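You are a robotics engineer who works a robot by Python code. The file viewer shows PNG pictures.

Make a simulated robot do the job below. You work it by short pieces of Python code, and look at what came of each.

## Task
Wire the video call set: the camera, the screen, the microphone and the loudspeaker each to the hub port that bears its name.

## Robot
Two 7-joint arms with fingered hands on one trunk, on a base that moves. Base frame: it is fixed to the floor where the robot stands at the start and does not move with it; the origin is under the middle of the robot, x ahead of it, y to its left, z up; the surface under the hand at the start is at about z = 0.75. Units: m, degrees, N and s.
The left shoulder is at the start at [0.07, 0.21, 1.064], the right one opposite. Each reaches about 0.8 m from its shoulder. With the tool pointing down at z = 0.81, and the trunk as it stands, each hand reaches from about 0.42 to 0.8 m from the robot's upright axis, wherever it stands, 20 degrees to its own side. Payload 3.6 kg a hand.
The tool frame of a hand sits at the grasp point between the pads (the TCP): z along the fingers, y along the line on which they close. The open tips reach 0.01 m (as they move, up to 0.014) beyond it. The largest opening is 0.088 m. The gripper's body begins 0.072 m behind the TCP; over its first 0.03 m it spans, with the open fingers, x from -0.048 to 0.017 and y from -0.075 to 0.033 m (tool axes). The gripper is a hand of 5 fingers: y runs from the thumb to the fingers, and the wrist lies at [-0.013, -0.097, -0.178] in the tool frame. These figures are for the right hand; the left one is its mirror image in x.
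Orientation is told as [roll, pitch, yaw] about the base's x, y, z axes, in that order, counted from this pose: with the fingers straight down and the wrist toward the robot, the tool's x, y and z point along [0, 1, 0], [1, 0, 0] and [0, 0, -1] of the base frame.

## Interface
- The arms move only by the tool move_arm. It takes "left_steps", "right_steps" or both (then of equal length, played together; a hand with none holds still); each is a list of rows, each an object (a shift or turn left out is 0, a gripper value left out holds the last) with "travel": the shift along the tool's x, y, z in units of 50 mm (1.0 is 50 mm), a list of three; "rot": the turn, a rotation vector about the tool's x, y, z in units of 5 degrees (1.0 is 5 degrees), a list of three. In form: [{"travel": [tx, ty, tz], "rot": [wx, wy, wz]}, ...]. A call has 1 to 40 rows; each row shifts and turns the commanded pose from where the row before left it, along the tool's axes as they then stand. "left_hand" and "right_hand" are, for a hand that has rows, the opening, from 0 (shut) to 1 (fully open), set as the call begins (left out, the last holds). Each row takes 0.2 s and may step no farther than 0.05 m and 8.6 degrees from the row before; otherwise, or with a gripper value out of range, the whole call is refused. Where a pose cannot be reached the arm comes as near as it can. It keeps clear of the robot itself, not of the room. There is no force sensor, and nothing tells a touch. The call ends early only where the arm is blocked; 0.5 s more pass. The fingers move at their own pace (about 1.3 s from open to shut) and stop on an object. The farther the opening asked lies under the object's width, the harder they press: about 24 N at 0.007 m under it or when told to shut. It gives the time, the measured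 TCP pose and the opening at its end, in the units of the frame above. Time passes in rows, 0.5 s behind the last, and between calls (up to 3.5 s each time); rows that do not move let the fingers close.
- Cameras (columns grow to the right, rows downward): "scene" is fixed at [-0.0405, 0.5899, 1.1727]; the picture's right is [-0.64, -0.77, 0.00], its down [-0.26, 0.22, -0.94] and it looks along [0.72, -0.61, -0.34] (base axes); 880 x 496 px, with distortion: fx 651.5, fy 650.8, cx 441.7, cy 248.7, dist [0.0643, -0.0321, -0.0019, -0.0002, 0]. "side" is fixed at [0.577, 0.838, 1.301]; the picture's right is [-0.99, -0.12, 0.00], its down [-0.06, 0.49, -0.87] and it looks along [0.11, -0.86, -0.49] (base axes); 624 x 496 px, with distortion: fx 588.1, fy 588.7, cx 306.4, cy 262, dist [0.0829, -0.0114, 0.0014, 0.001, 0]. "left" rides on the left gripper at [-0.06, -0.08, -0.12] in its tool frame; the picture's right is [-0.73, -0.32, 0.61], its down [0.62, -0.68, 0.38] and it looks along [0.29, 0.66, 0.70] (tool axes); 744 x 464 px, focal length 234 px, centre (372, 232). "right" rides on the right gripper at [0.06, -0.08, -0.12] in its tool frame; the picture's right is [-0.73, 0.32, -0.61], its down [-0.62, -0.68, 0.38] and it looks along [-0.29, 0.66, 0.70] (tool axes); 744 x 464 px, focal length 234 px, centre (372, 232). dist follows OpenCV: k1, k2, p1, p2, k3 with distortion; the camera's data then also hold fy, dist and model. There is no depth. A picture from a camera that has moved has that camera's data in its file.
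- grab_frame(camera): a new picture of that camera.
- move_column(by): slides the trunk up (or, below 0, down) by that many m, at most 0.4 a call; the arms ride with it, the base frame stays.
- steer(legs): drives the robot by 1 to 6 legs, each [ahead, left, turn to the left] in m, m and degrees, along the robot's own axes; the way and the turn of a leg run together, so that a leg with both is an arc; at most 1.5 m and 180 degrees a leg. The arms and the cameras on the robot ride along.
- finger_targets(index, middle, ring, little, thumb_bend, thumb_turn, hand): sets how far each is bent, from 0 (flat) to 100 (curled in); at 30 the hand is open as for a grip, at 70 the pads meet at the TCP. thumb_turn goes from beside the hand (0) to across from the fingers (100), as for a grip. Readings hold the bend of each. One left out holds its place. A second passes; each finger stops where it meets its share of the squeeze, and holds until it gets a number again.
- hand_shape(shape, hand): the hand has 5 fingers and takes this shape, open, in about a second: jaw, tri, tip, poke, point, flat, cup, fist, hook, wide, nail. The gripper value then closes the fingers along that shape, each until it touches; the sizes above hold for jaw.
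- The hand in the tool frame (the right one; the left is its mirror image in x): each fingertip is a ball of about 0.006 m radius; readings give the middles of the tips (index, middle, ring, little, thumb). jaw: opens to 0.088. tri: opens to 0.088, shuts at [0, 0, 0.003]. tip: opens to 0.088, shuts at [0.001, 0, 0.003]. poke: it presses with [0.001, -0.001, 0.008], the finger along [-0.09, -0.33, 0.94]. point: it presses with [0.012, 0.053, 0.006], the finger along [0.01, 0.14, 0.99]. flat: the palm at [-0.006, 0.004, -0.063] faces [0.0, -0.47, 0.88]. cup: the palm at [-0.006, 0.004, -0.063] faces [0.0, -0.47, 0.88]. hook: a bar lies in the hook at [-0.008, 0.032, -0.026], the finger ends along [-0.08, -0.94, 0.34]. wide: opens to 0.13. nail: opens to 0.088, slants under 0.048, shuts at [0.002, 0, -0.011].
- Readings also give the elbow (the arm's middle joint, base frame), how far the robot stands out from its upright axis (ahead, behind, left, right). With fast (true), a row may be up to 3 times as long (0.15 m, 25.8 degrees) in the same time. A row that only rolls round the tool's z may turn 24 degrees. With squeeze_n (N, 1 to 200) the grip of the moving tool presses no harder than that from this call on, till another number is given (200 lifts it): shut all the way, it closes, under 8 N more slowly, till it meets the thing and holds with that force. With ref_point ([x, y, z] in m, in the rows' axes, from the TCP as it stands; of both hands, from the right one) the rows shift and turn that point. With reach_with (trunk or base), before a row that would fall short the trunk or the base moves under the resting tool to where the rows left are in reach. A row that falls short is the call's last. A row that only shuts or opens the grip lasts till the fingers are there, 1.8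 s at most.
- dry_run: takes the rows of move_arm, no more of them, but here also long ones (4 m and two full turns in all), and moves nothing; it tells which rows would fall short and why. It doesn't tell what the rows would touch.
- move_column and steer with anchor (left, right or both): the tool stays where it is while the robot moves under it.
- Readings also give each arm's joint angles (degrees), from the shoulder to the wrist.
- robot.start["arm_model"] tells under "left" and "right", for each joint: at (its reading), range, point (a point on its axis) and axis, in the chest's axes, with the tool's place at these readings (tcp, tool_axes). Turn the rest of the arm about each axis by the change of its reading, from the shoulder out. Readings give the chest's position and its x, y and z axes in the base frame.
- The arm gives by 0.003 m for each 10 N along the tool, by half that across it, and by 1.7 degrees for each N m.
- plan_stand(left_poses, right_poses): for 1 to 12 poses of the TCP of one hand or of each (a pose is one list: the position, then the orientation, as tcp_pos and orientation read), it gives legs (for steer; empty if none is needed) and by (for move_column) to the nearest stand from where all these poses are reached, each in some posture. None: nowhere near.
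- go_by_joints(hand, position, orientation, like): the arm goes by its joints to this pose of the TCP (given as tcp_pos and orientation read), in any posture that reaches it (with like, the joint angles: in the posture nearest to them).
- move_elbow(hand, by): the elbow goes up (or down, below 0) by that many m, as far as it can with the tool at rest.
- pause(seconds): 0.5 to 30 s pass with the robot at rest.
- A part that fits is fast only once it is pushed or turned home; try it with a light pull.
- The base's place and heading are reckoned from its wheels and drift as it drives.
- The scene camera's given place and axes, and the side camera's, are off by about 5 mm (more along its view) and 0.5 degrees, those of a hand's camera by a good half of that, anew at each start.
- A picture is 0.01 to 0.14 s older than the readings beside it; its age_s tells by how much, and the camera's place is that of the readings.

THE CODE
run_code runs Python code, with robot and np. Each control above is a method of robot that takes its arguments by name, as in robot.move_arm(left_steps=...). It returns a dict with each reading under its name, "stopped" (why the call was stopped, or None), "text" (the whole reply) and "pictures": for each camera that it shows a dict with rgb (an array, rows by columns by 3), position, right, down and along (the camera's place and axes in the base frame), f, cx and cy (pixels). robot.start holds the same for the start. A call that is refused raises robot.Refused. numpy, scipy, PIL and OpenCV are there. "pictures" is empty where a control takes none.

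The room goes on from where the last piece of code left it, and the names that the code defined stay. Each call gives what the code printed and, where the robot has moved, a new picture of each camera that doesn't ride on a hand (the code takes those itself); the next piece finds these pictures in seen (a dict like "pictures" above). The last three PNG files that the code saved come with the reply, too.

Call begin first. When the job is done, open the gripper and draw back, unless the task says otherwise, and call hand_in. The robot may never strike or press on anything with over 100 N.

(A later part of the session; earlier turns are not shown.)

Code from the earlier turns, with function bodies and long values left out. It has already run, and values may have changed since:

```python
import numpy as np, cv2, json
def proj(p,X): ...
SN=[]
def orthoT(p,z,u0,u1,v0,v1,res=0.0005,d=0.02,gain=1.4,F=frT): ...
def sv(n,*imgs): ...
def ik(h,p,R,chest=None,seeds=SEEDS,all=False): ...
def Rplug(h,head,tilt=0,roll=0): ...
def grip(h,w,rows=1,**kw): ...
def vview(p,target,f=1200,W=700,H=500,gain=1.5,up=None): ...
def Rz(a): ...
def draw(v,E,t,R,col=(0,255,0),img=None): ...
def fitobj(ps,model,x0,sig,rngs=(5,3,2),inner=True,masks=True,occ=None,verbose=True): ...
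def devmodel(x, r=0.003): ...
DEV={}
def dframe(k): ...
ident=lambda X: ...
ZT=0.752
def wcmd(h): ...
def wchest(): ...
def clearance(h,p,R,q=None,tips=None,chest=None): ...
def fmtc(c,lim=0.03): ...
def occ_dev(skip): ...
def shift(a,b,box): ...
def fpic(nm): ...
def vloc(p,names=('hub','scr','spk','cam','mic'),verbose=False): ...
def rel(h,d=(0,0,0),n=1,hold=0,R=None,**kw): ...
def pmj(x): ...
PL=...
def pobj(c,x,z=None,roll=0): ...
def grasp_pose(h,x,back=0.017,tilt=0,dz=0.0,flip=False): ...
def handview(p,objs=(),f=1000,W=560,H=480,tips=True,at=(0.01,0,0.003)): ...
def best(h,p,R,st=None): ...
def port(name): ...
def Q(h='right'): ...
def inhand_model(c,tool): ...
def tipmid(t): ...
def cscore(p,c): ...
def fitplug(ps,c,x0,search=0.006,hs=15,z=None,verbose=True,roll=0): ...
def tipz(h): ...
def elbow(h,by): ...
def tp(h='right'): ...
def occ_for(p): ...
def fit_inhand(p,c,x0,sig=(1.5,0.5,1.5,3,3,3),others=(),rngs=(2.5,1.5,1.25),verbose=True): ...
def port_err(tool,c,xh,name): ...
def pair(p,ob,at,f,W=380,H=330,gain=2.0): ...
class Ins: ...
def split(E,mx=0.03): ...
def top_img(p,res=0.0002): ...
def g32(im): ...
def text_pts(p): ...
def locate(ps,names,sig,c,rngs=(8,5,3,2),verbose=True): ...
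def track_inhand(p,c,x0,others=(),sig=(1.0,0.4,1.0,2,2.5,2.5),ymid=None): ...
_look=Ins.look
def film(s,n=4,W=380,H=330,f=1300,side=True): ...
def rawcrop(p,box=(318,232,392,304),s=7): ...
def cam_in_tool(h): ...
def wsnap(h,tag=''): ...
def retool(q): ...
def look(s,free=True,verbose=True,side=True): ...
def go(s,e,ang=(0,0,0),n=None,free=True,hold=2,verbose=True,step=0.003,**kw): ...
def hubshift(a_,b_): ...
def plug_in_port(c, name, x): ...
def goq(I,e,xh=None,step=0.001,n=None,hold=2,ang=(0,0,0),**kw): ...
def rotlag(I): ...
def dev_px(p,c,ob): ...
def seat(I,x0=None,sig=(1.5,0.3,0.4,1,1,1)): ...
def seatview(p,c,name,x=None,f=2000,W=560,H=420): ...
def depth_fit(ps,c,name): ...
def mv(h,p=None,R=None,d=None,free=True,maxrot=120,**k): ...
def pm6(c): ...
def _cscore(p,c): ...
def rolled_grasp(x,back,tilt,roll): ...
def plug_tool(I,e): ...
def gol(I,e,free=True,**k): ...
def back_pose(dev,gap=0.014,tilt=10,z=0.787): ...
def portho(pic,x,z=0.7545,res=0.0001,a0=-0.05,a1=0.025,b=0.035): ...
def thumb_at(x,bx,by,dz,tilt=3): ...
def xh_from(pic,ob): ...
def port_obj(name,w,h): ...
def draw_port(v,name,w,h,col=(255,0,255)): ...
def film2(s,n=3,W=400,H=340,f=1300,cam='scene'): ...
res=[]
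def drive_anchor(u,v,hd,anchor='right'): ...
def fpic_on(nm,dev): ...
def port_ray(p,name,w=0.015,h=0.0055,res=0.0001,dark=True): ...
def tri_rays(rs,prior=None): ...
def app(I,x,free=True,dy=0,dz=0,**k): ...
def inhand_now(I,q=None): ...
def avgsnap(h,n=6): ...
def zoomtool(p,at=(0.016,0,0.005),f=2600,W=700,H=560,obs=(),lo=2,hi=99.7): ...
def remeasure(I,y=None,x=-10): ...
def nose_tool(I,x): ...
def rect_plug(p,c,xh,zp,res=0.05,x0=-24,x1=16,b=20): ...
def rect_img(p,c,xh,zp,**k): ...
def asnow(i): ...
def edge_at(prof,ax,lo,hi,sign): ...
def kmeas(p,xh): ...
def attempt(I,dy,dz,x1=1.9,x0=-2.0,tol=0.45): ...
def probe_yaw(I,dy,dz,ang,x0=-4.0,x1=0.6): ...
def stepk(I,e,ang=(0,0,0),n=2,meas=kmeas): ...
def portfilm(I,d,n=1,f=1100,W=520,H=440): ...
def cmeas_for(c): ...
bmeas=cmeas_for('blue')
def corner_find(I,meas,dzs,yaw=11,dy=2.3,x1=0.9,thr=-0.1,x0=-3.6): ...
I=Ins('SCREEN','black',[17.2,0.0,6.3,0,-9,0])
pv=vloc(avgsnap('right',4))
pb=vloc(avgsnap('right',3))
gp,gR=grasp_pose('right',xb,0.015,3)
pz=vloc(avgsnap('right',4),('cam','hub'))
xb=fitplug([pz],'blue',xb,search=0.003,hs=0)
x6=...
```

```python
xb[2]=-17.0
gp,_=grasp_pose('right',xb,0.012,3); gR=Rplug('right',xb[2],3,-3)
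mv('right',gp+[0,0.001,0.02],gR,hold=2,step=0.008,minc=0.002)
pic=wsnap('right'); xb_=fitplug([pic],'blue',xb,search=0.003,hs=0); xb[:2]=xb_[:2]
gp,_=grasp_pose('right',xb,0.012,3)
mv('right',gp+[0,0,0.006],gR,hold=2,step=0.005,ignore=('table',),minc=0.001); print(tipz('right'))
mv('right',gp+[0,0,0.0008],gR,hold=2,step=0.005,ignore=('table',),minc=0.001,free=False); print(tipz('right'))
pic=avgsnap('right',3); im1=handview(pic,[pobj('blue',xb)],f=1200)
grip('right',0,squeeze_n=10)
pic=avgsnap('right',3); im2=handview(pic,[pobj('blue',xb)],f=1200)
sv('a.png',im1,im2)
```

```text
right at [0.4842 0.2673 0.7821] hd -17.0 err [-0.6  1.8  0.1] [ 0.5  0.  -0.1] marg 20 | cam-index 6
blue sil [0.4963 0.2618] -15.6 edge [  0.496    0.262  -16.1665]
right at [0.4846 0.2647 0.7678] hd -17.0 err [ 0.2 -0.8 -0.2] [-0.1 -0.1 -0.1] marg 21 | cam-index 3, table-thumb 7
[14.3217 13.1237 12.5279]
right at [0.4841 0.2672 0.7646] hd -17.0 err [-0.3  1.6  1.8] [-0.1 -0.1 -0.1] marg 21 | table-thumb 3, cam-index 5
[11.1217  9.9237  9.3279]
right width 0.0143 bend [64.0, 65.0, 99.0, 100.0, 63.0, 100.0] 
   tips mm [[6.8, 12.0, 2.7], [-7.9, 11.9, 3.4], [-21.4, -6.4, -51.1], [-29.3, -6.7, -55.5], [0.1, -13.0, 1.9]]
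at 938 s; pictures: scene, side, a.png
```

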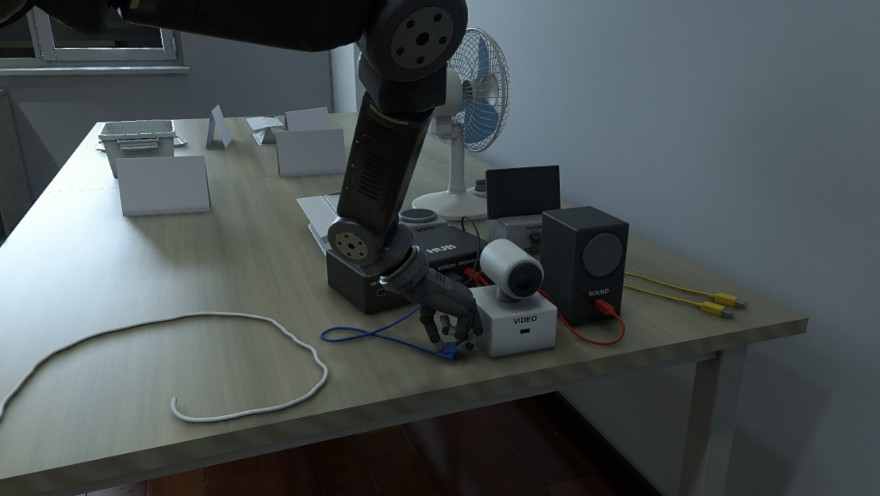

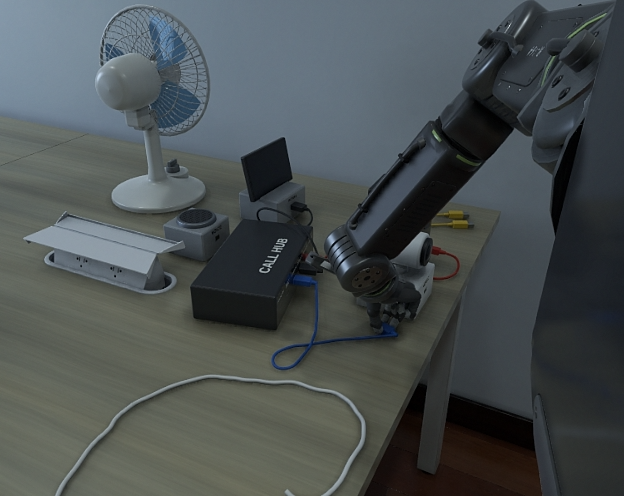

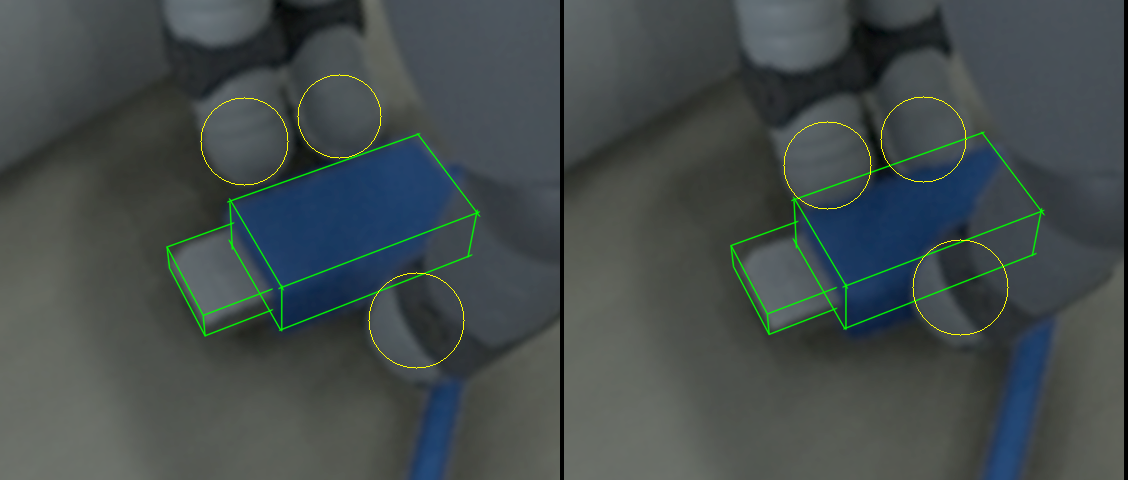

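```python
grip('right',0.0235)
for k in range(4):
    tz=tipz('right'); print(tz.round(1))
    if tz.mean()<8.4: break
    rel('right',[0,0.0003,-0.001*min(1.2,tz.mean()-7.8)],n=1,hold=2)
grip('right',0,squeeze_n=10)
pic=avgsnap('right',3); t_,R_=pic['tool']; zt=(t_[2]-ZT-0.005)*1000; print(zt)
xh1=track_inhand(pic,'blue',[12,-0.8,zt+0.5,0,-6,1],ymid=tipmid(pic['tips'])-0.2,sig=(1,0.3,1,1,2.5,1)); print(xh1.round(1))
im1=handview(pic,[inhand_model('blue',pic['tool'])(xh1)],f=1200)
mv('right',d=[0,0.012,0.012],ignore=('table',),step=0.005,minc=0.0)
mv('right',[0.44,0.29,0.80],Rplug('right',-10,5),step=0.01)
pz=avgsnap('right',4); xh2=track_inhand(pz,'blue',xh1,sig=(1,0.3,1,1,2.5,1)); print(xh2.round(1),tp())
sv('a.png',im1,rect_img(pz,'blue',xh2,2.25,res=0.06,x0=-30,x1=14,b=17))
```

```text
right width 0.0242 bend [60.0, 60.0, 96.0, 98.0, 59.0, 100.0] 
   tips mm [[7.0, 17.0, 3.3], [-8.0, 17.6, 2.9], [-19.4, -5.8, -46.7], [-31.2, -6.5, -53.9], [0.0, -18.3, 2.0]]
[10.4 10.   9.4]
[7.8 7.4 6.8]
right width 0.0134 bend [65.0, 66.0, 99.0, 100.0, 63.0, 100.0] 
   tips mm [[6.9, 11.8, 3.0], [-7.3, 11.3, 3.5], [-21.2, -5.8, -52.4], [-29.8, -6.6, -56.9], [0.1, -13.3, 2.2]]
4.291932718092699
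[13.8 -1.2  6.7 -0.2 -6.4  2.4]
right at [0.4829 0.2769 0.7734] hd -16.8 err [-1.5 -0.9 -0.2] [-0.2 -0.3 -0. ] marg 18 | table-middle 12, cam-index 17
right at [0.4405 0.2911 0.7985] hd -10.1 err [ 0.5  1.1 -1.5] [ 0.2 -0.1 -0.1] marg 14 | 
[13.9 -1.2  7.  -0.2 -8.   2.8] ([[6.9, 11.8, 3.0], [-7.3, 11.3, 3.5], [0.1, -13.3, 2.2]], 0.0134)
at 945 s; pictures: scene, side, a.png
```

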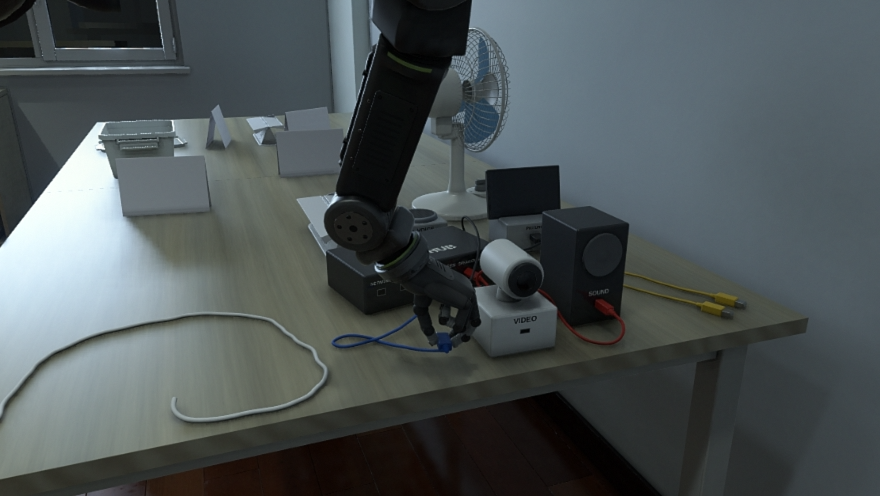

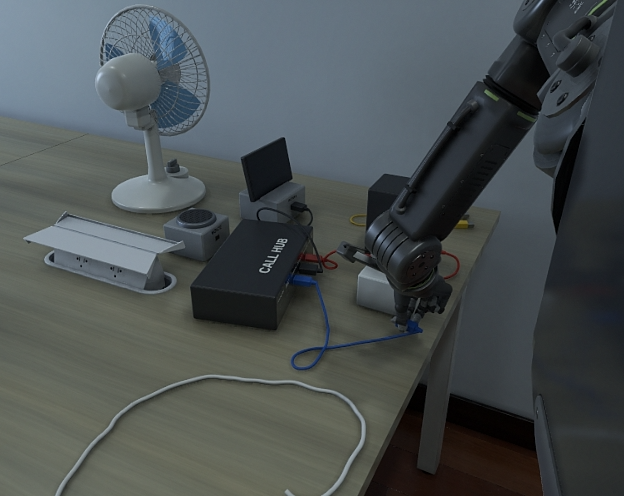

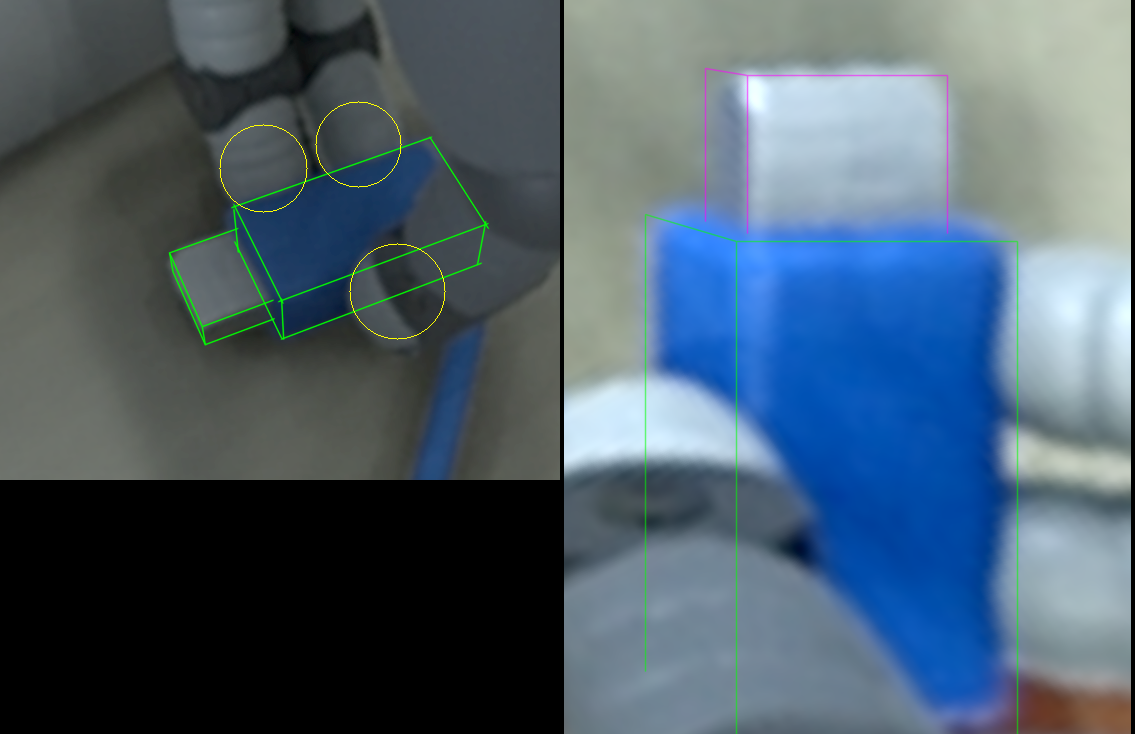

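```python
I=Ins('cam','blue',[14.2,-1.2,6.9,0,-7.2,2.2]); I.VR=[]; I.hist=[]
for d_ in (-60,-30,0,6): print(d_,fmtc(clearance('right',*I.target([d_,0,0])),0.025),best('right',*I.target([d_,0,0])))
mv('right',[0.375,0.275,0.80],Rplug('right',0,7),step=0.012)
p_,R_=I.target([-55,0,3])
mv('right',p_,R_,step=0.012,hold=2); print(Q())
PV=[avgsnap('right',2)]
for dp,hd,tl in (([-0.01,-0.02,0.0],25,8),([0.0,-0.03,0.0],15,14),([0.01,0.0,0.0],10,12),([0.02,0.0,0.0],15,16),([0.025,0.0,0.0],5,14),([0.015,0.0,0.0],1,8)):
    mv('right',p_+dp,Rplug('right',hd,tl),step=0.015,hold=2,quiet=True); PV.append(avgsnap('right',2))
rs=[port_ray(p,'cam',w=0.013) for p in PV]
for r,p in zip(rs,PV): print([round(float(a),2) for a in r[2]],p['position'].round(3))
X,res_,sg=tri_rays(rs); print(Rz(port('cam')[1]).T@(X-port('cam')[0])*1000,res_,sg)
sv('a.png',*[np.dstack([r[3]]*3)[::2,::2] for r in rs]); sv('b.png',PV[-1]['rgb'])
```

```text
-60  20
-30  20
0 cam-index 11, barrel-index 16 20
6 cam-index 5, barrel-index 10 22
right at [0.3737 0.2755 0.8001] hd -0.1 err [-1.3  0.5  0.1] [ 0.2  0.1 -0. ] marg -1 | 
  WARNING shoulder [  31.1  104.2 -108.1  108.3   16.2  -45.2  172.6]
right at [0.3698 0.1754 0.7928] hd 1.4 err [-0.2 -0.1  0. ] [ 0.2  0.3 -0.1] marg 1 | 
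[  35.6  102.  -116.6   86.8   15.5  -25.7  170.8]
  WARNING shoulder [  81.1  114.4 -147.1   76.8  -16.5   -9.9  161.2]
  WARNING shoulder [  94.9  120.9 -147.1   74.4   20.4  -12.   122.9]
  WARNING shoulder [  94.6  122.3 -143.6   84.1   22.6  -25.7  121.9]
  WARNING shoulder [  97.4  123.9 -144.5   81.5   19.5  -18.2  120.8]
  WARNING shoulder [  98.6  122.2 -144.2   84.1   23.7  -30.   124.1]
  WARNING shoulder [  94.8  118.6 -143.3   85.1   30.1  -36.9  123.2]
[-5.31, -7.1, 14.9, 5.7] [0.41  0.257 0.919]
[-2.3, -1.22, 13.9, 5.8] [0.363 0.245 0.922]
[-0.96, -1.96, 14.0, 5.9] [0.375 0.23  0.922]
[-3.32, -5.44, 14.5, 6.2] [0.397 0.26  0.922]
[-2.54, -3.03, 14.2, 6.1] [0.391 0.258 0.924]
[-3.69, -5.5, 14.7, 6.5] [0.414 0.258 0.922]
[-5.51, -8.14, 15.6, 3.6] [0.423 0.257 0.919]
[-1.9632  0.0522  1.2987] [0.49, 0.97, 0.32, 0.77, 0.15, 0.39, 0.2] [0.476  0.6834 1.1819]
at 957 s; pictures: scene, side, a.png, b.png
```

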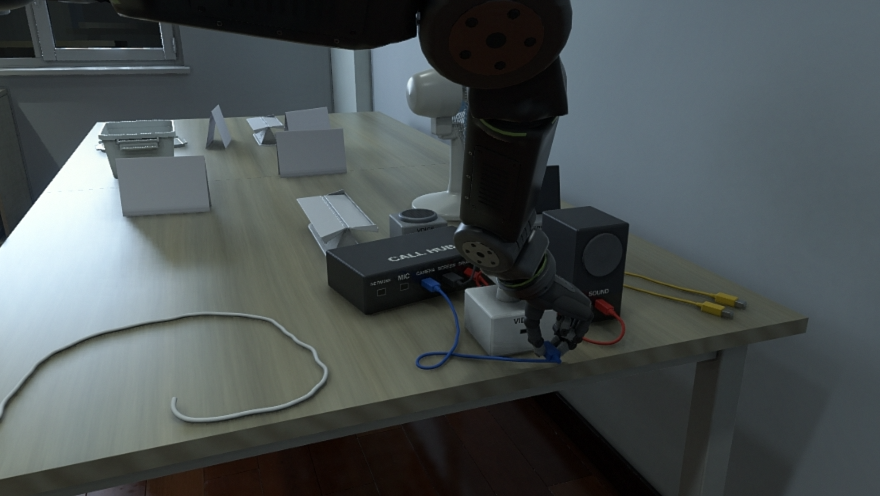

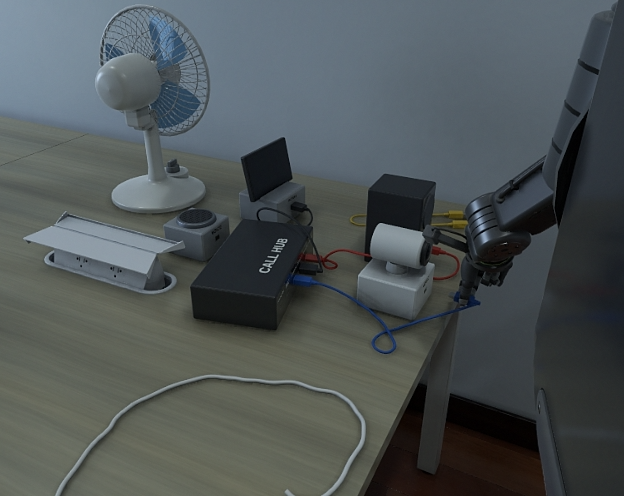

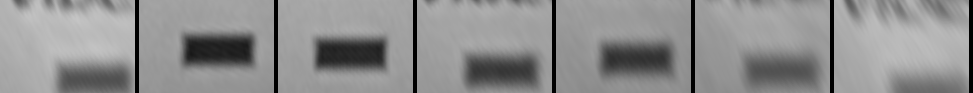

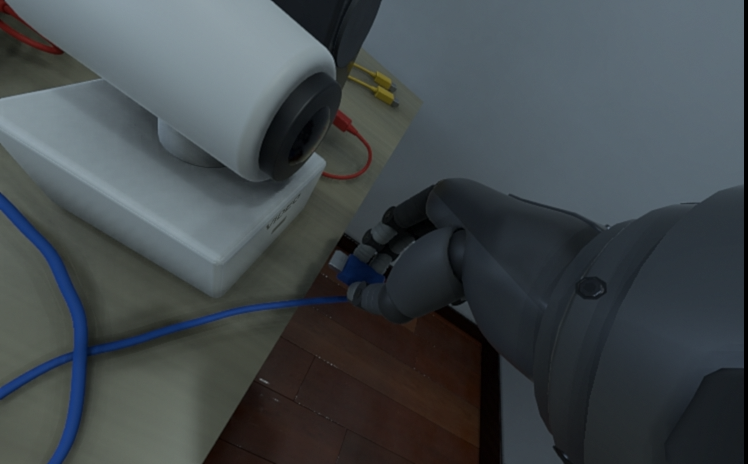

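```python
print(DEV['cam']); x=DEV['cam'].copy()
r=fitobj(PV,lambda y:devmodel(np.r_[y[:3],y[3],y[4],y[5],x[6]]),x[:6],(.002,.002,1,.002,.002,.001),rngs=(4,2.5,1.5),occ=occ_dev('cam'))
DEV['cam'][:6]=r
rs=[port_ray(p,'cam',w=0.013) for p in PV]
print([[round(float(a),1) for a in r_[2]] for r_ in rs])
def tri_z(rs,name,z0=0.7849,sz=0.0003,sr=0.0005):
    A=sum(np.eye(3)-np.outer(r[1],r[1]) for r in rs)/sr**2;b=sum((np.eye(3)-np.outer(r[1],r[1]))@r[0] for r in rs)/sr**2
    A[2,2]+=1/sz**2;b[2]+=z0/sz**2;X=np.linalg.solve(A,b);return Rz(port(name)[1]).T@(X-port(name)[0])*1000,np.sqrt(np.diag(np.linalg.inv(A)))*1000
X,res_,sg=tri_rays(rs); print(Rz(port('cam')[1]).T@(X-port('cam')[0])*1000,res_,sg); print(tri_z(rs,'cam'))
sd=fpic_on('side','cam'); t_,Rd=dframe('cam')
ims=[]
for p_,f_ in ((PV[-1],330),(sd,2800)):
    v=vview(p_,t_+[0.02,0,0.83],f_,600,560,1.8); draw(v,*devmodel(DEV['cam']))
    for xx,rr,col in ((0.0,0.021,(255,0,255)),(0.004,0.03,(255,255,0))):
        th=np.linspace(0,2*np.pi,40); uv=proj(v,t_+np.c_[np.full(40,xx),rr*np.cos(th),0.853+rr*np.sin(th)]@Rd.T); cv2.polylines(v['rgb'],[np.round(uv).astype(np.int32)],True,col,1)
    ims.append(v['rgb'])
sv('a.png',*ims)
print(Q(),ik('right',*I.target([0,0,0]),wchest(),seeds=[Q()]))
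```

```text
[ 0.4494  0.1762 -0.7442  0.0996  0.0948  0.8124  0.7542]
fit [ 0.448   0.1766 -1.004   0.0988  0.0945  0.8121] n 1003 med 0.27
[[-2.5, -2.2, 14.2, 6.4], [-1.5, 1.1, 13.6, 5.7], [-0.2, 0.7, 13.7, 5.8], [-1.3, -1.6, 13.9, 6.2], [-0.8, 0.4, 13.7, 5.9], [-0.6, 0.2, 13.8, 6.2], [-1.4, -2.3, 14.5, 6.9]]
[-0.6109 -0.0861  1.3462] [0.48, 1.11, 0.26, 0.65, 0.25, 0.37, 0.71] [0.4753 0.6819 1.1816]
(array([-0.2088, -0.6685,  0.2694]), array([0.2287, 0.2686, 0.2908]))
[  94.8  118.6 -143.3   85.1   30.1  -36.9  123.2] (20.100470050538462, array([  43.391 ,   97.8671, -115.7186,   80.6839,   32.2052,  -27.8853,  151.8995]))
at 957 s; pictures: a.png
```

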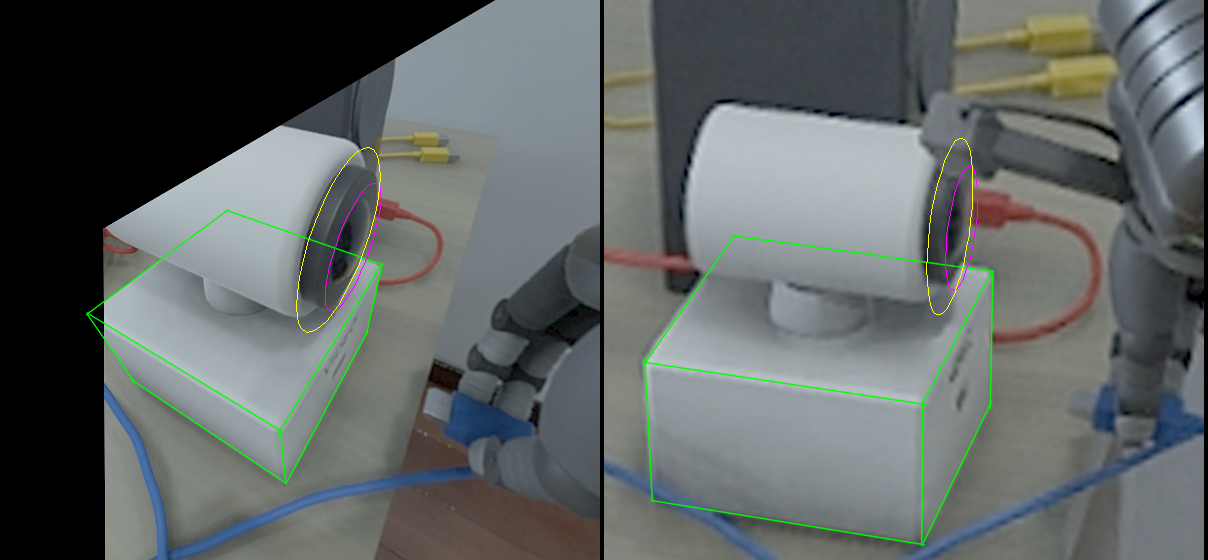

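```python
import inspect
I.poff=np.array([-0.2,-0.65,0.3]); I.trim=I.poff.copy()
print(I.c,I.name,I.xh,I.dev, PL['blue'], DEV['cam'])
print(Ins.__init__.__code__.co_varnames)
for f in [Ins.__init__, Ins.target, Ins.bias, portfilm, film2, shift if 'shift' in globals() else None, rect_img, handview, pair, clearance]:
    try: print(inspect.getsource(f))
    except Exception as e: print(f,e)
print(wcmd('right')[0], I.target([-20,0,0])[0], Q('right'))
```

```text
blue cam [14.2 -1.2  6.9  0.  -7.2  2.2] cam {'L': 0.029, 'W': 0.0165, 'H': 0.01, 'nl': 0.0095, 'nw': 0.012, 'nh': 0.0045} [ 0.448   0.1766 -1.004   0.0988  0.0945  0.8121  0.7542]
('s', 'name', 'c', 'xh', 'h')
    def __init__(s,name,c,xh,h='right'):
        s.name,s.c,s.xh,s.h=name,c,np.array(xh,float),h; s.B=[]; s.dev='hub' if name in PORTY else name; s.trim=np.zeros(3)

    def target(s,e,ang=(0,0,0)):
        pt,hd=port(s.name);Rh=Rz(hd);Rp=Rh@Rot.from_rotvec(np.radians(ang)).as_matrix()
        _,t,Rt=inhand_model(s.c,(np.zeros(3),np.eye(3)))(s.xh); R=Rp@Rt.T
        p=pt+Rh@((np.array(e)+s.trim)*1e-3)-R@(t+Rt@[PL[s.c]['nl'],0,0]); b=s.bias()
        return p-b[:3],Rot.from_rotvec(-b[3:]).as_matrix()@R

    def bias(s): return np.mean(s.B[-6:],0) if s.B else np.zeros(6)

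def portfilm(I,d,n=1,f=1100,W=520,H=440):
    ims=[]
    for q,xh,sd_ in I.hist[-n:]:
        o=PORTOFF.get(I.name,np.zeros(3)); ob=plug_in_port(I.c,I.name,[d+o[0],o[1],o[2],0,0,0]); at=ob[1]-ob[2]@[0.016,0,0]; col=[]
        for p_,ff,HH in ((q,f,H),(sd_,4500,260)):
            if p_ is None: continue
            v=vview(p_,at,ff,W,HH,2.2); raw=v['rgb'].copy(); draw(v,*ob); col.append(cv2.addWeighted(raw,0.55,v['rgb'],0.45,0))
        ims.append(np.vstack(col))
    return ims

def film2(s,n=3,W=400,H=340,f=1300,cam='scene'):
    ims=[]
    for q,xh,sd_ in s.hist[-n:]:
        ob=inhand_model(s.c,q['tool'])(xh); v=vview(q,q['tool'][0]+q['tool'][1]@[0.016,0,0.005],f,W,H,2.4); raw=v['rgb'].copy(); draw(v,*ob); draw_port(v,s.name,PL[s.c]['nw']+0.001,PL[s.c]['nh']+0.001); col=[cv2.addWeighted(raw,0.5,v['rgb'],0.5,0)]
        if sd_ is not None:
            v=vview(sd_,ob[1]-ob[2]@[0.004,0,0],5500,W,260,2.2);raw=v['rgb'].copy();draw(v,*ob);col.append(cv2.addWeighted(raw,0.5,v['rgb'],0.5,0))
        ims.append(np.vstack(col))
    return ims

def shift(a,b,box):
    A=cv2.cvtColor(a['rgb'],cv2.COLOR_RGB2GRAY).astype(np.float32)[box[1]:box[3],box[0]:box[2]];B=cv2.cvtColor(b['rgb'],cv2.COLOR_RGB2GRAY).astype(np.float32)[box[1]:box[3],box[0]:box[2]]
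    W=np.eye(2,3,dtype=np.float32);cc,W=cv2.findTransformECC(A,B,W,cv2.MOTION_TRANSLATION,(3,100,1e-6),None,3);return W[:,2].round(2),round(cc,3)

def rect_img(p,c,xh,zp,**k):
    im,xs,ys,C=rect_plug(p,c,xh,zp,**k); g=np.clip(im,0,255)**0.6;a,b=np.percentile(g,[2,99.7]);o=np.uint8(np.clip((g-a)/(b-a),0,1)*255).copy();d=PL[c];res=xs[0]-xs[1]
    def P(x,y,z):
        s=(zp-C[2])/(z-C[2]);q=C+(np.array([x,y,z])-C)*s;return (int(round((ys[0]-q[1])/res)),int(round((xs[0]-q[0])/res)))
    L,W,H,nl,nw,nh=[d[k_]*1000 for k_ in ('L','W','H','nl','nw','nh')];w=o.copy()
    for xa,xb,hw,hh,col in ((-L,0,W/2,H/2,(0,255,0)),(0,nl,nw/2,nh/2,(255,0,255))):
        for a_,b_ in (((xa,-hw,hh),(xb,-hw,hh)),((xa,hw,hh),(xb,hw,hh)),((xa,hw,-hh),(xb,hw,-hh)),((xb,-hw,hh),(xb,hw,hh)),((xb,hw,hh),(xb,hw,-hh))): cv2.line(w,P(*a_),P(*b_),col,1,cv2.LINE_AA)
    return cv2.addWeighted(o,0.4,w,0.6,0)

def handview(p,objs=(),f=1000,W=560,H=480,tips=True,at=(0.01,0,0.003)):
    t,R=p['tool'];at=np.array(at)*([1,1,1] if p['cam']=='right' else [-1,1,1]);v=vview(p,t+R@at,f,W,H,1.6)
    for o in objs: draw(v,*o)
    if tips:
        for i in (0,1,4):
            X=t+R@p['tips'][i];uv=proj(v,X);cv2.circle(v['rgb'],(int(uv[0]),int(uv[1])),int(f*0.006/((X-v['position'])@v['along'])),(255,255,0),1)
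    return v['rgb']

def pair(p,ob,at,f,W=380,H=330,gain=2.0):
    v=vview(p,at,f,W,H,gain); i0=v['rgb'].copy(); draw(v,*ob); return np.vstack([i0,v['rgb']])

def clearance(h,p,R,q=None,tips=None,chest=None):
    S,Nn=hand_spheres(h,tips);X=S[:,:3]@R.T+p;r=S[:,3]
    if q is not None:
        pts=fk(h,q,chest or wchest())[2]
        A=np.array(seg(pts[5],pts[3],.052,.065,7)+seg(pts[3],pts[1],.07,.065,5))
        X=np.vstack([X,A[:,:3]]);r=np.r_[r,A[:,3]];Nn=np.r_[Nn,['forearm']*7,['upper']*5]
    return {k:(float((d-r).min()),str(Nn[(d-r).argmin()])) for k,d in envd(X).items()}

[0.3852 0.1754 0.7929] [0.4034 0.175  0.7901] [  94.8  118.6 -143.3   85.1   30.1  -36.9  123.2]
at 957 s; pictures: none, as the robot has not moved
```

```python
pp,RR=I.target([-21,0,0]); mv('right',pp,RR,ignore=('cam',))
for x in (-19,-14,-9):
    q=app(I,x); print('   meas',bmeas(q,I.xh).round(1))
sv(np.hstack(film2(I,3)),'a.png') if 'sv' in globals() else None
```

```text
right at [0.4045 0.1745 0.7908] hd 1.2 err [ 2.1 -0.5  0.7] [-0.1 -0.1 -0. ] marg 2 | 
  WARNING shoulder [  96.4  115.  -145.1   83.1   32.1  -38.1  123.3]
err [-19.6  -1.1   1.5] ang [-0.2 -0.2 -0. ] lag [0. 0. 0.] vis-read [ 0.4  0.4 -0.6] trim [ 0.2 -0.2 -0.3] [[8.0, 10.7, 2.3], [-7.3, 11.3, 3.5], [-0.9, -13.4, 2.9]]
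   meas [-0.3  0.9  0.6 20.7]
err [-14.   -0.4  -1.4] ang [0.4 0.2 0. ] lag [ 0.2 -0.4 -0.9] vis-read [ 1.2 -0.3 -1.6] trim [ 0.6 -0.6 -0.8] [[8.9, 12.2, 3.0], [-7.3, 11.3, 3.5], [1.0, -12.6, 2.1]]
   meas [ 0.4  0.5  2.7 20.8]
err [-9.   0.4 -0.4] ang [ 0.4  0.2 -0. ] lag [-0.2  0.1 -0.1] vis-read [-0.4 -0.4 -0.5] trim [ 0.2 -0.7 -0.6] [[8.9, 12.2, 3.0], [-7.3, 11.3, 3.5], [-0.6, -13.4, 2.6]]
   meas [-0.1  0.6  2.3 20.9]
Traceback (most recent call last):
  File "code209", line 4, in <module>
    sv(np.hstack(film2(I,3)),'a.png') if 'sv' in globals() else None
    ~~^^^^^^^^^^^^^^^^^^^^^^^^^^^^^^^
  File "code11", line 30, in sv
    H=max(i.shape[0] for i in imgs); Image.fromarray(np.hstack([np.pad(i,((0,H-i.shape[0]),(0,4),(0,0))) for i in imgs])).save(n)
  File "code11", line 30, in <genexpr>
    H=max(i.shape[0] for i in imgs); Image.fromarray(np.hstack([np.pad(i,((0,H-i.shape[0]),(0,4),(0,0))) for i in imgs])).save(n)
          ^^^^^^^
AttributeError: 'str' object has no attribute 'shape'
at 962 s; pictures: scene, side
```

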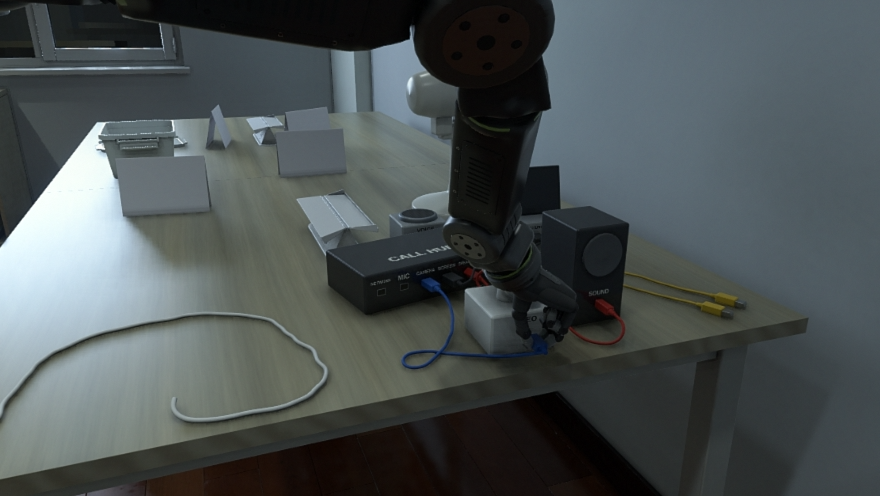

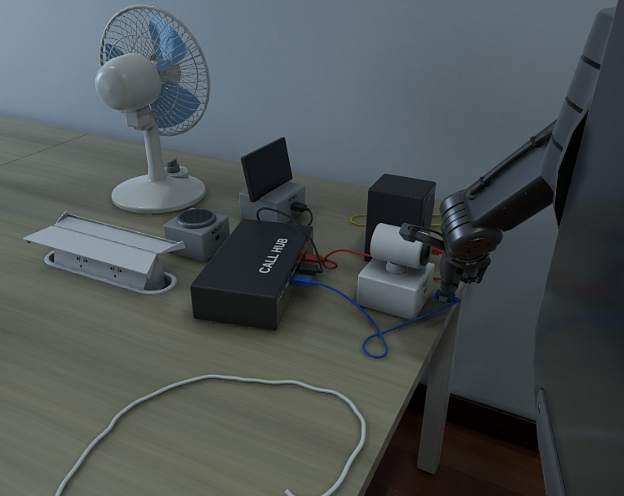

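```python
sv('a.png',*film2(I,3))
sv('b.png',rect_img(I.hist[-1][0],'blue',I.xh,2.25), seen['side']['rgb'][200:400,340:540].repeat(2,0).repeat(2,1))
print(Q('right'))
```

```text
[  97.2  112.6 -146.3   81.5   34.7  -37.9  122.8]
at 962 s; pictures: a.png, b.png
```

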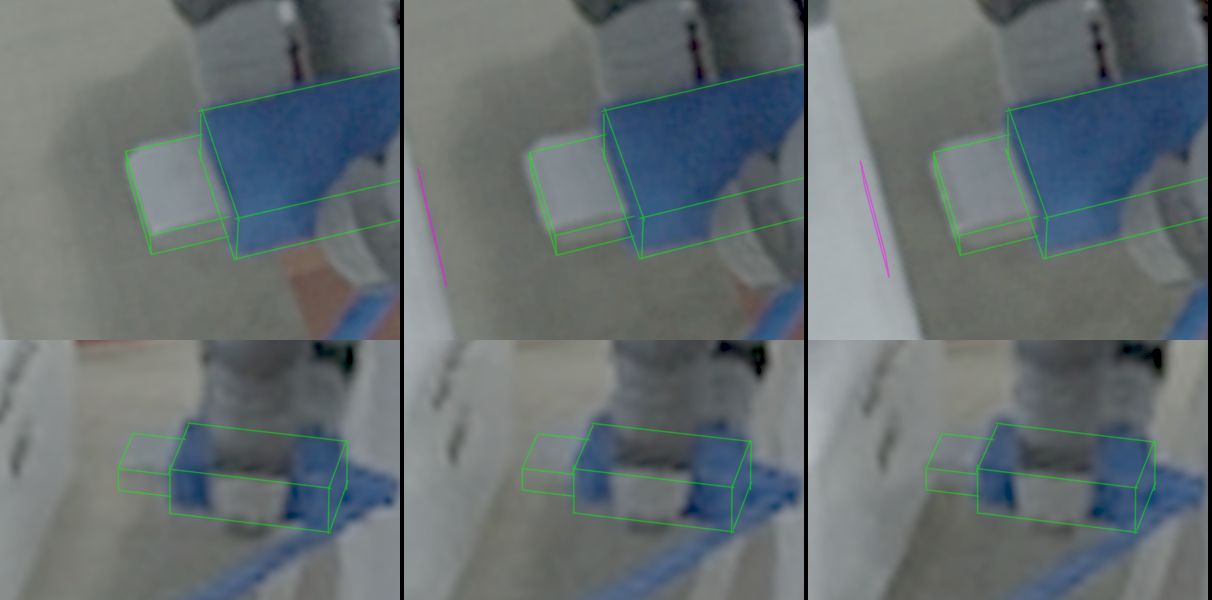

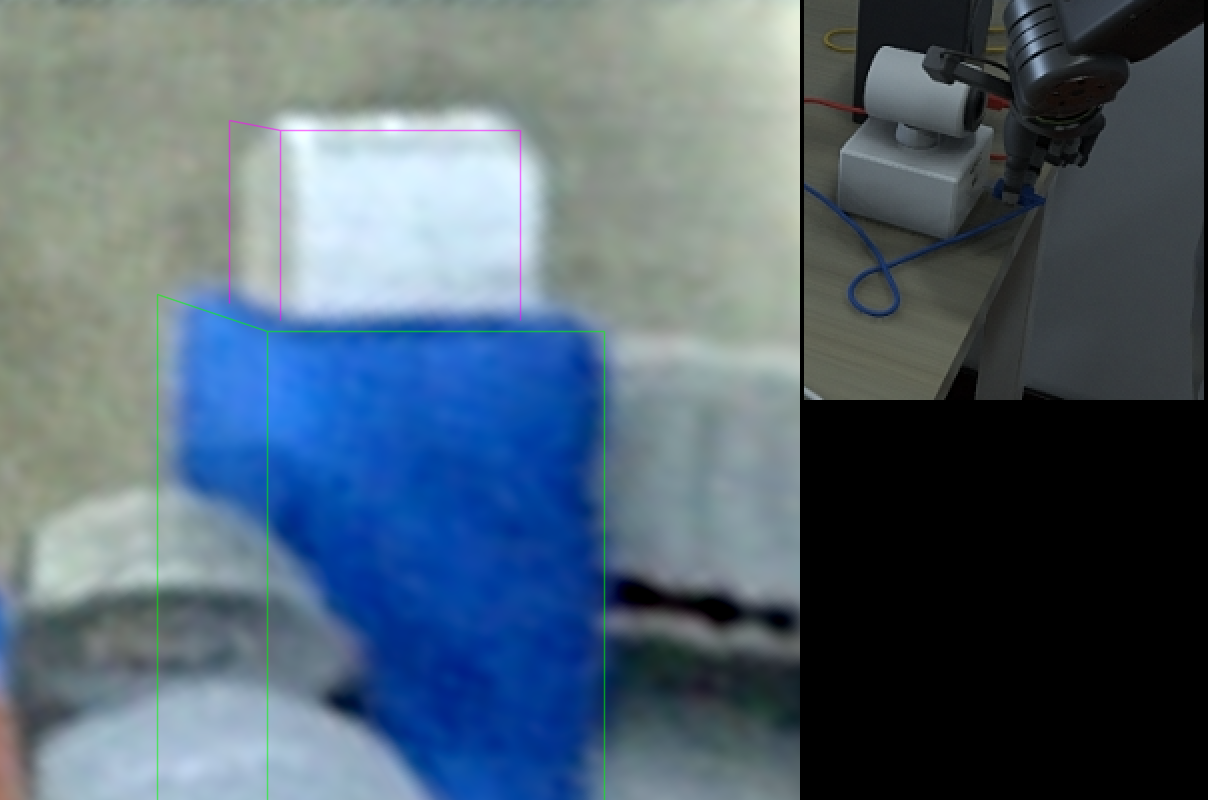

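```python
I.xh=np.array([14.6,-0.5,6.9,0,-7.2,2.2])
q=app(I,-6); print(bmeas(q,I.xh).round(1))
for e,a in (([0.9,2.3,0],(0,0,11)),([7,0,0],(0,0,0))):
    pp,RR=I.target(e,a); print(fmtc(clearance('right',pp,RR)))
side0=wsnap('side'); SN.pop()
res=corner_find(I,bmeas,(0.3,1.1,-0.5)); print(res, Q('right'))
sv('a.png',*film2(I,2))
```

```text
err [-6.1  0.5 -0.3] ang [-0.2 -0.1  0. ] lag [-0.3  0.4 -0.2] vis-read [-0.3  0.2 -0.9] trim [ 0.  -0.7 -0.6] [[8.9, 12.2, 3.0], [-7.3, 11.3, 3.5], [-0.6, -13.4, 2.6]]
[-0.4  1.3  1.7 21. ]
cam-index 4, barrel-index 9, table-middle 27
cam-index 2, barrel-index 9, table-middle 27
Traceback (most recent call last):
  File "code211", line 5, in <module>
    side0=wsnap('side'); SN.pop()
  File "code66", line 9, in wsnap
    s=snap(h,tag);t,R=MOUNT[h];U,_,Vt=np.linalg.svd(camR(s).T);R1=U@Vt@R.T;p2,R2=pose(h)
                      ~~~~~^^^
KeyError: 'side'
at 963 s; pictures: scene, side
```

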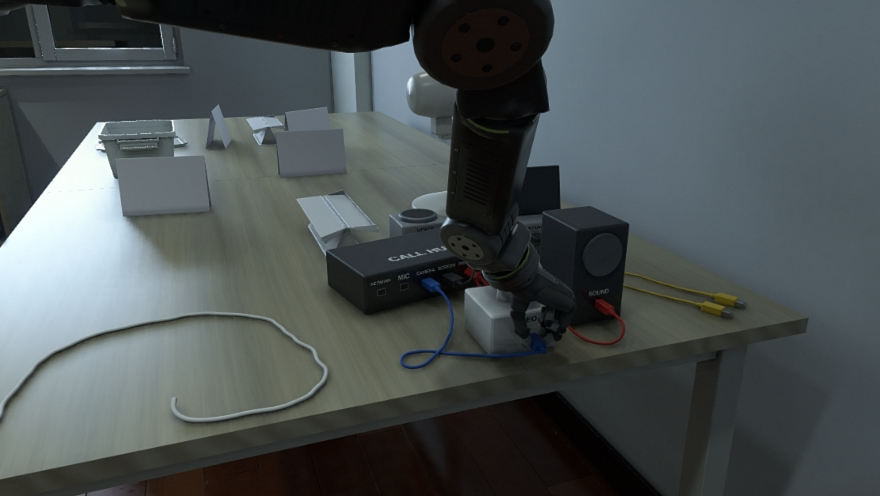

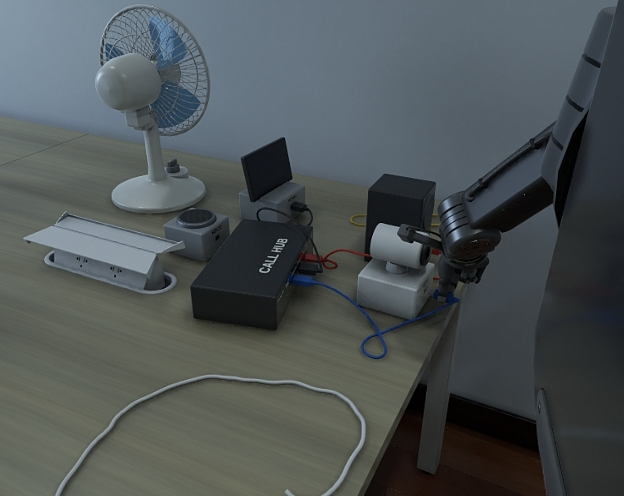

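```python
side0=fpic('side')
res=corner_find(I,bmeas,(0.3,1.1,-0.5)); print(res, Q('right'))
sv('a.png',*film2(I,2))
print(shift(side0,fpic('side'),(355,262,405,315)))
```

```text
pre [-3.9  2.6 -0.2] [-0.4  1.4  1.  20.8]
cmd [0.9, 2.3, 0.3] (0, 0, 11) at [-1.   3.  -0.6] lag [-1.9  0.8 -0.8] plug [-0.3  1.4  0.2 20.8] ABS DEPTH -1.4
  pre [-3.9  2.8  0.5] [-0.4  1.3  2.3 20.9]
cmd [0.9, 2.3, 1.1] (0, 0, 11) at [0.5 2.4 0.8] lag [-0.4  0.1 -0.3] plug [-0.4  1.4  0.2 20.8] ABS DEPTH 0.1
(1.1, np.float64(0.5130560549407448)) [  95.5  112.4 -146.4   79.8   30.4  -29.1  118.4]
(array([ 0.05, -0.01], dtype=float32), 0.997)
at 967 s; pictures: scene, side, a.png
```

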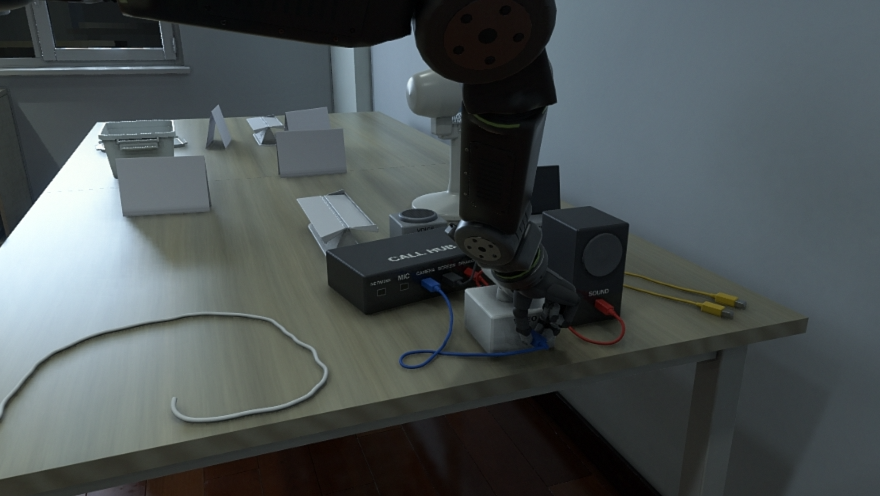

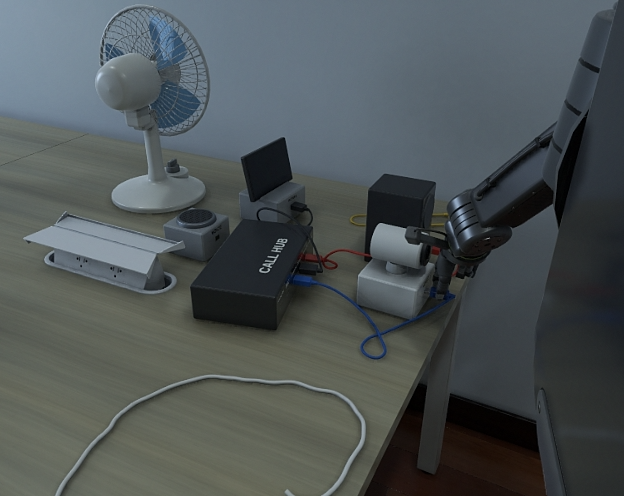

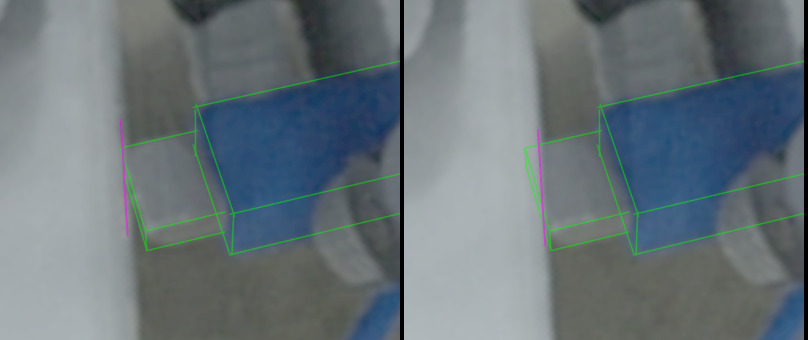

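```python
dz=1.1
d1=stepk(I,[1.5,-1.4,dz],(0,0,9),meas=bmeas)
d2=stepk(I,[2.0,-1.6,dz],(0,0,4),meas=bmeas)
d3=stepk(I,[3.3,-1.4,dz],meas=bmeas)
print(shift(side0,fpic('side'),(355,262,405,315)))
if d3>1.2:
    d4=stepk(I,[5,-0.8,dz],meas=bmeas)
    print(shift(side0,fpic('side'),(355,262,405,315)))
sv('a.png',*film2(I,3)); print(Q('right'))
```

```text
cmd [1.5, -1.4, 1.1] (0, 0, 9) at [ 1.6 -1.   0.5] lag [ 0.1  0.3 -0.6] plug [-0.5  2.2 -2.3 20.7] ABS DEPTH 1.2
cmd [2.0, -1.6, 1.1] (0, 0, 4) at [ 1.8 -1.7  0.5] lag [-0.2 -0.3 -0.6] plug [-0.5  2.2 -1.3 20.8] ABS DEPTH 1.3
cmd [3.3, -1.4, 1.1] (0, 0, 0) at [ 2.5 -1.6  0.8] lag [-0.9 -0.2 -0.5] plug [-0.8  2.3 -2.9 20.5] ABS DEPTH 1.7
(array([-0.05,  0.09], dtype=float32), 0.996)
cmd [5, -0.8, 1.1] (0, 0, 0) at [ 2.9 -1.1  0.9] lag [-2.1 -0.3 -0.3] plug [-1.   2.  -2.1 20.6] ABS DEPTH 2.0
(array([-0.07,  0.1 ], dtype=float32), 0.995)
[  97.7  110.6 -147.1   80.5   35.4  -38.   123.8]
at 971 s; pictures: scene, side, a.png
```

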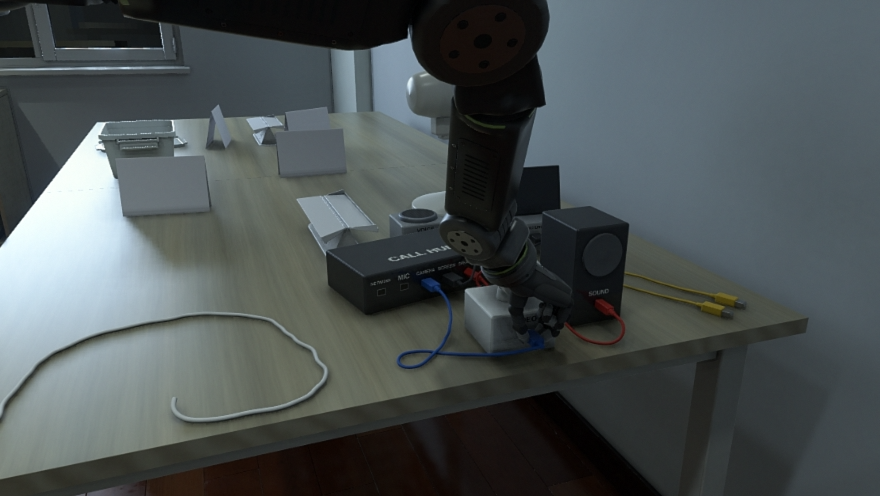

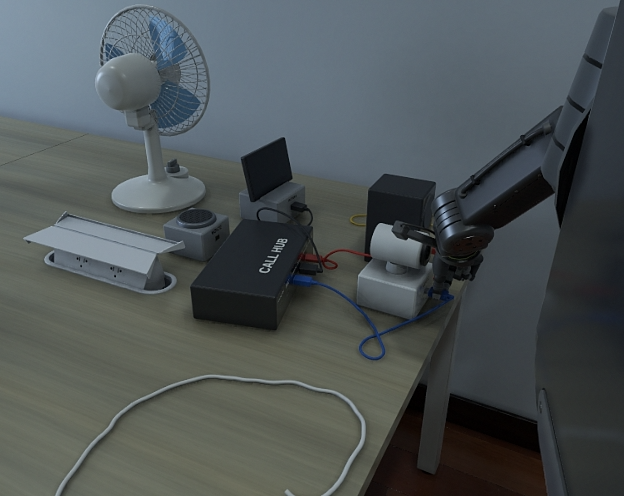

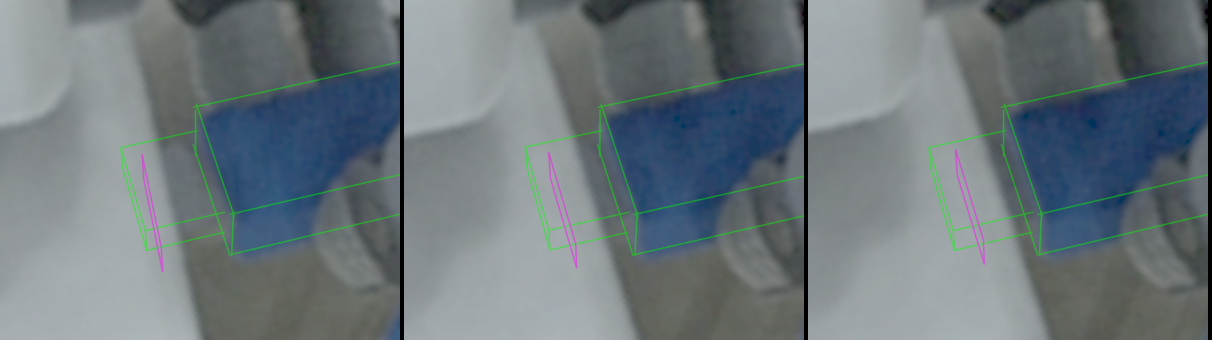

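```python
d4=stepk(I,[5.2,0.4,dz],meas=bmeas)
print(shift(side0,fpic('side'),(355,262,405,315)))
q=I.hist[-1][0]; sd_=fpic('side')
sv('a.png',np.uint8(np.clip(q['rgb']*1.6,0,255)), vview(sd_,np.array([0.44,0.177,0.83]),2200,460,464,2.2)['rgb'])
sv('b.png',vview(fpic('scene'),np.array([0.44,0.177,0.81]),3000,600,500,2.2)['rgb'],vview(sd_,np.array([0.44,0.177,0.787]),6000,600,500,2.4)['rgb'])
```

```text
cmd [5.2, 0.4, 1.1] (0, 0, 0) at [ 3.3 -0.2  1. ] lag [-1.9 -0.6 -0.1] plug [-1.   1.7 -1.1 20.5] ABS DEPTH 2.4
(array([-0.08,  0.08], dtype=float32), 0.995)
at 972 s; pictures: scene, side, a.png, b.png
```

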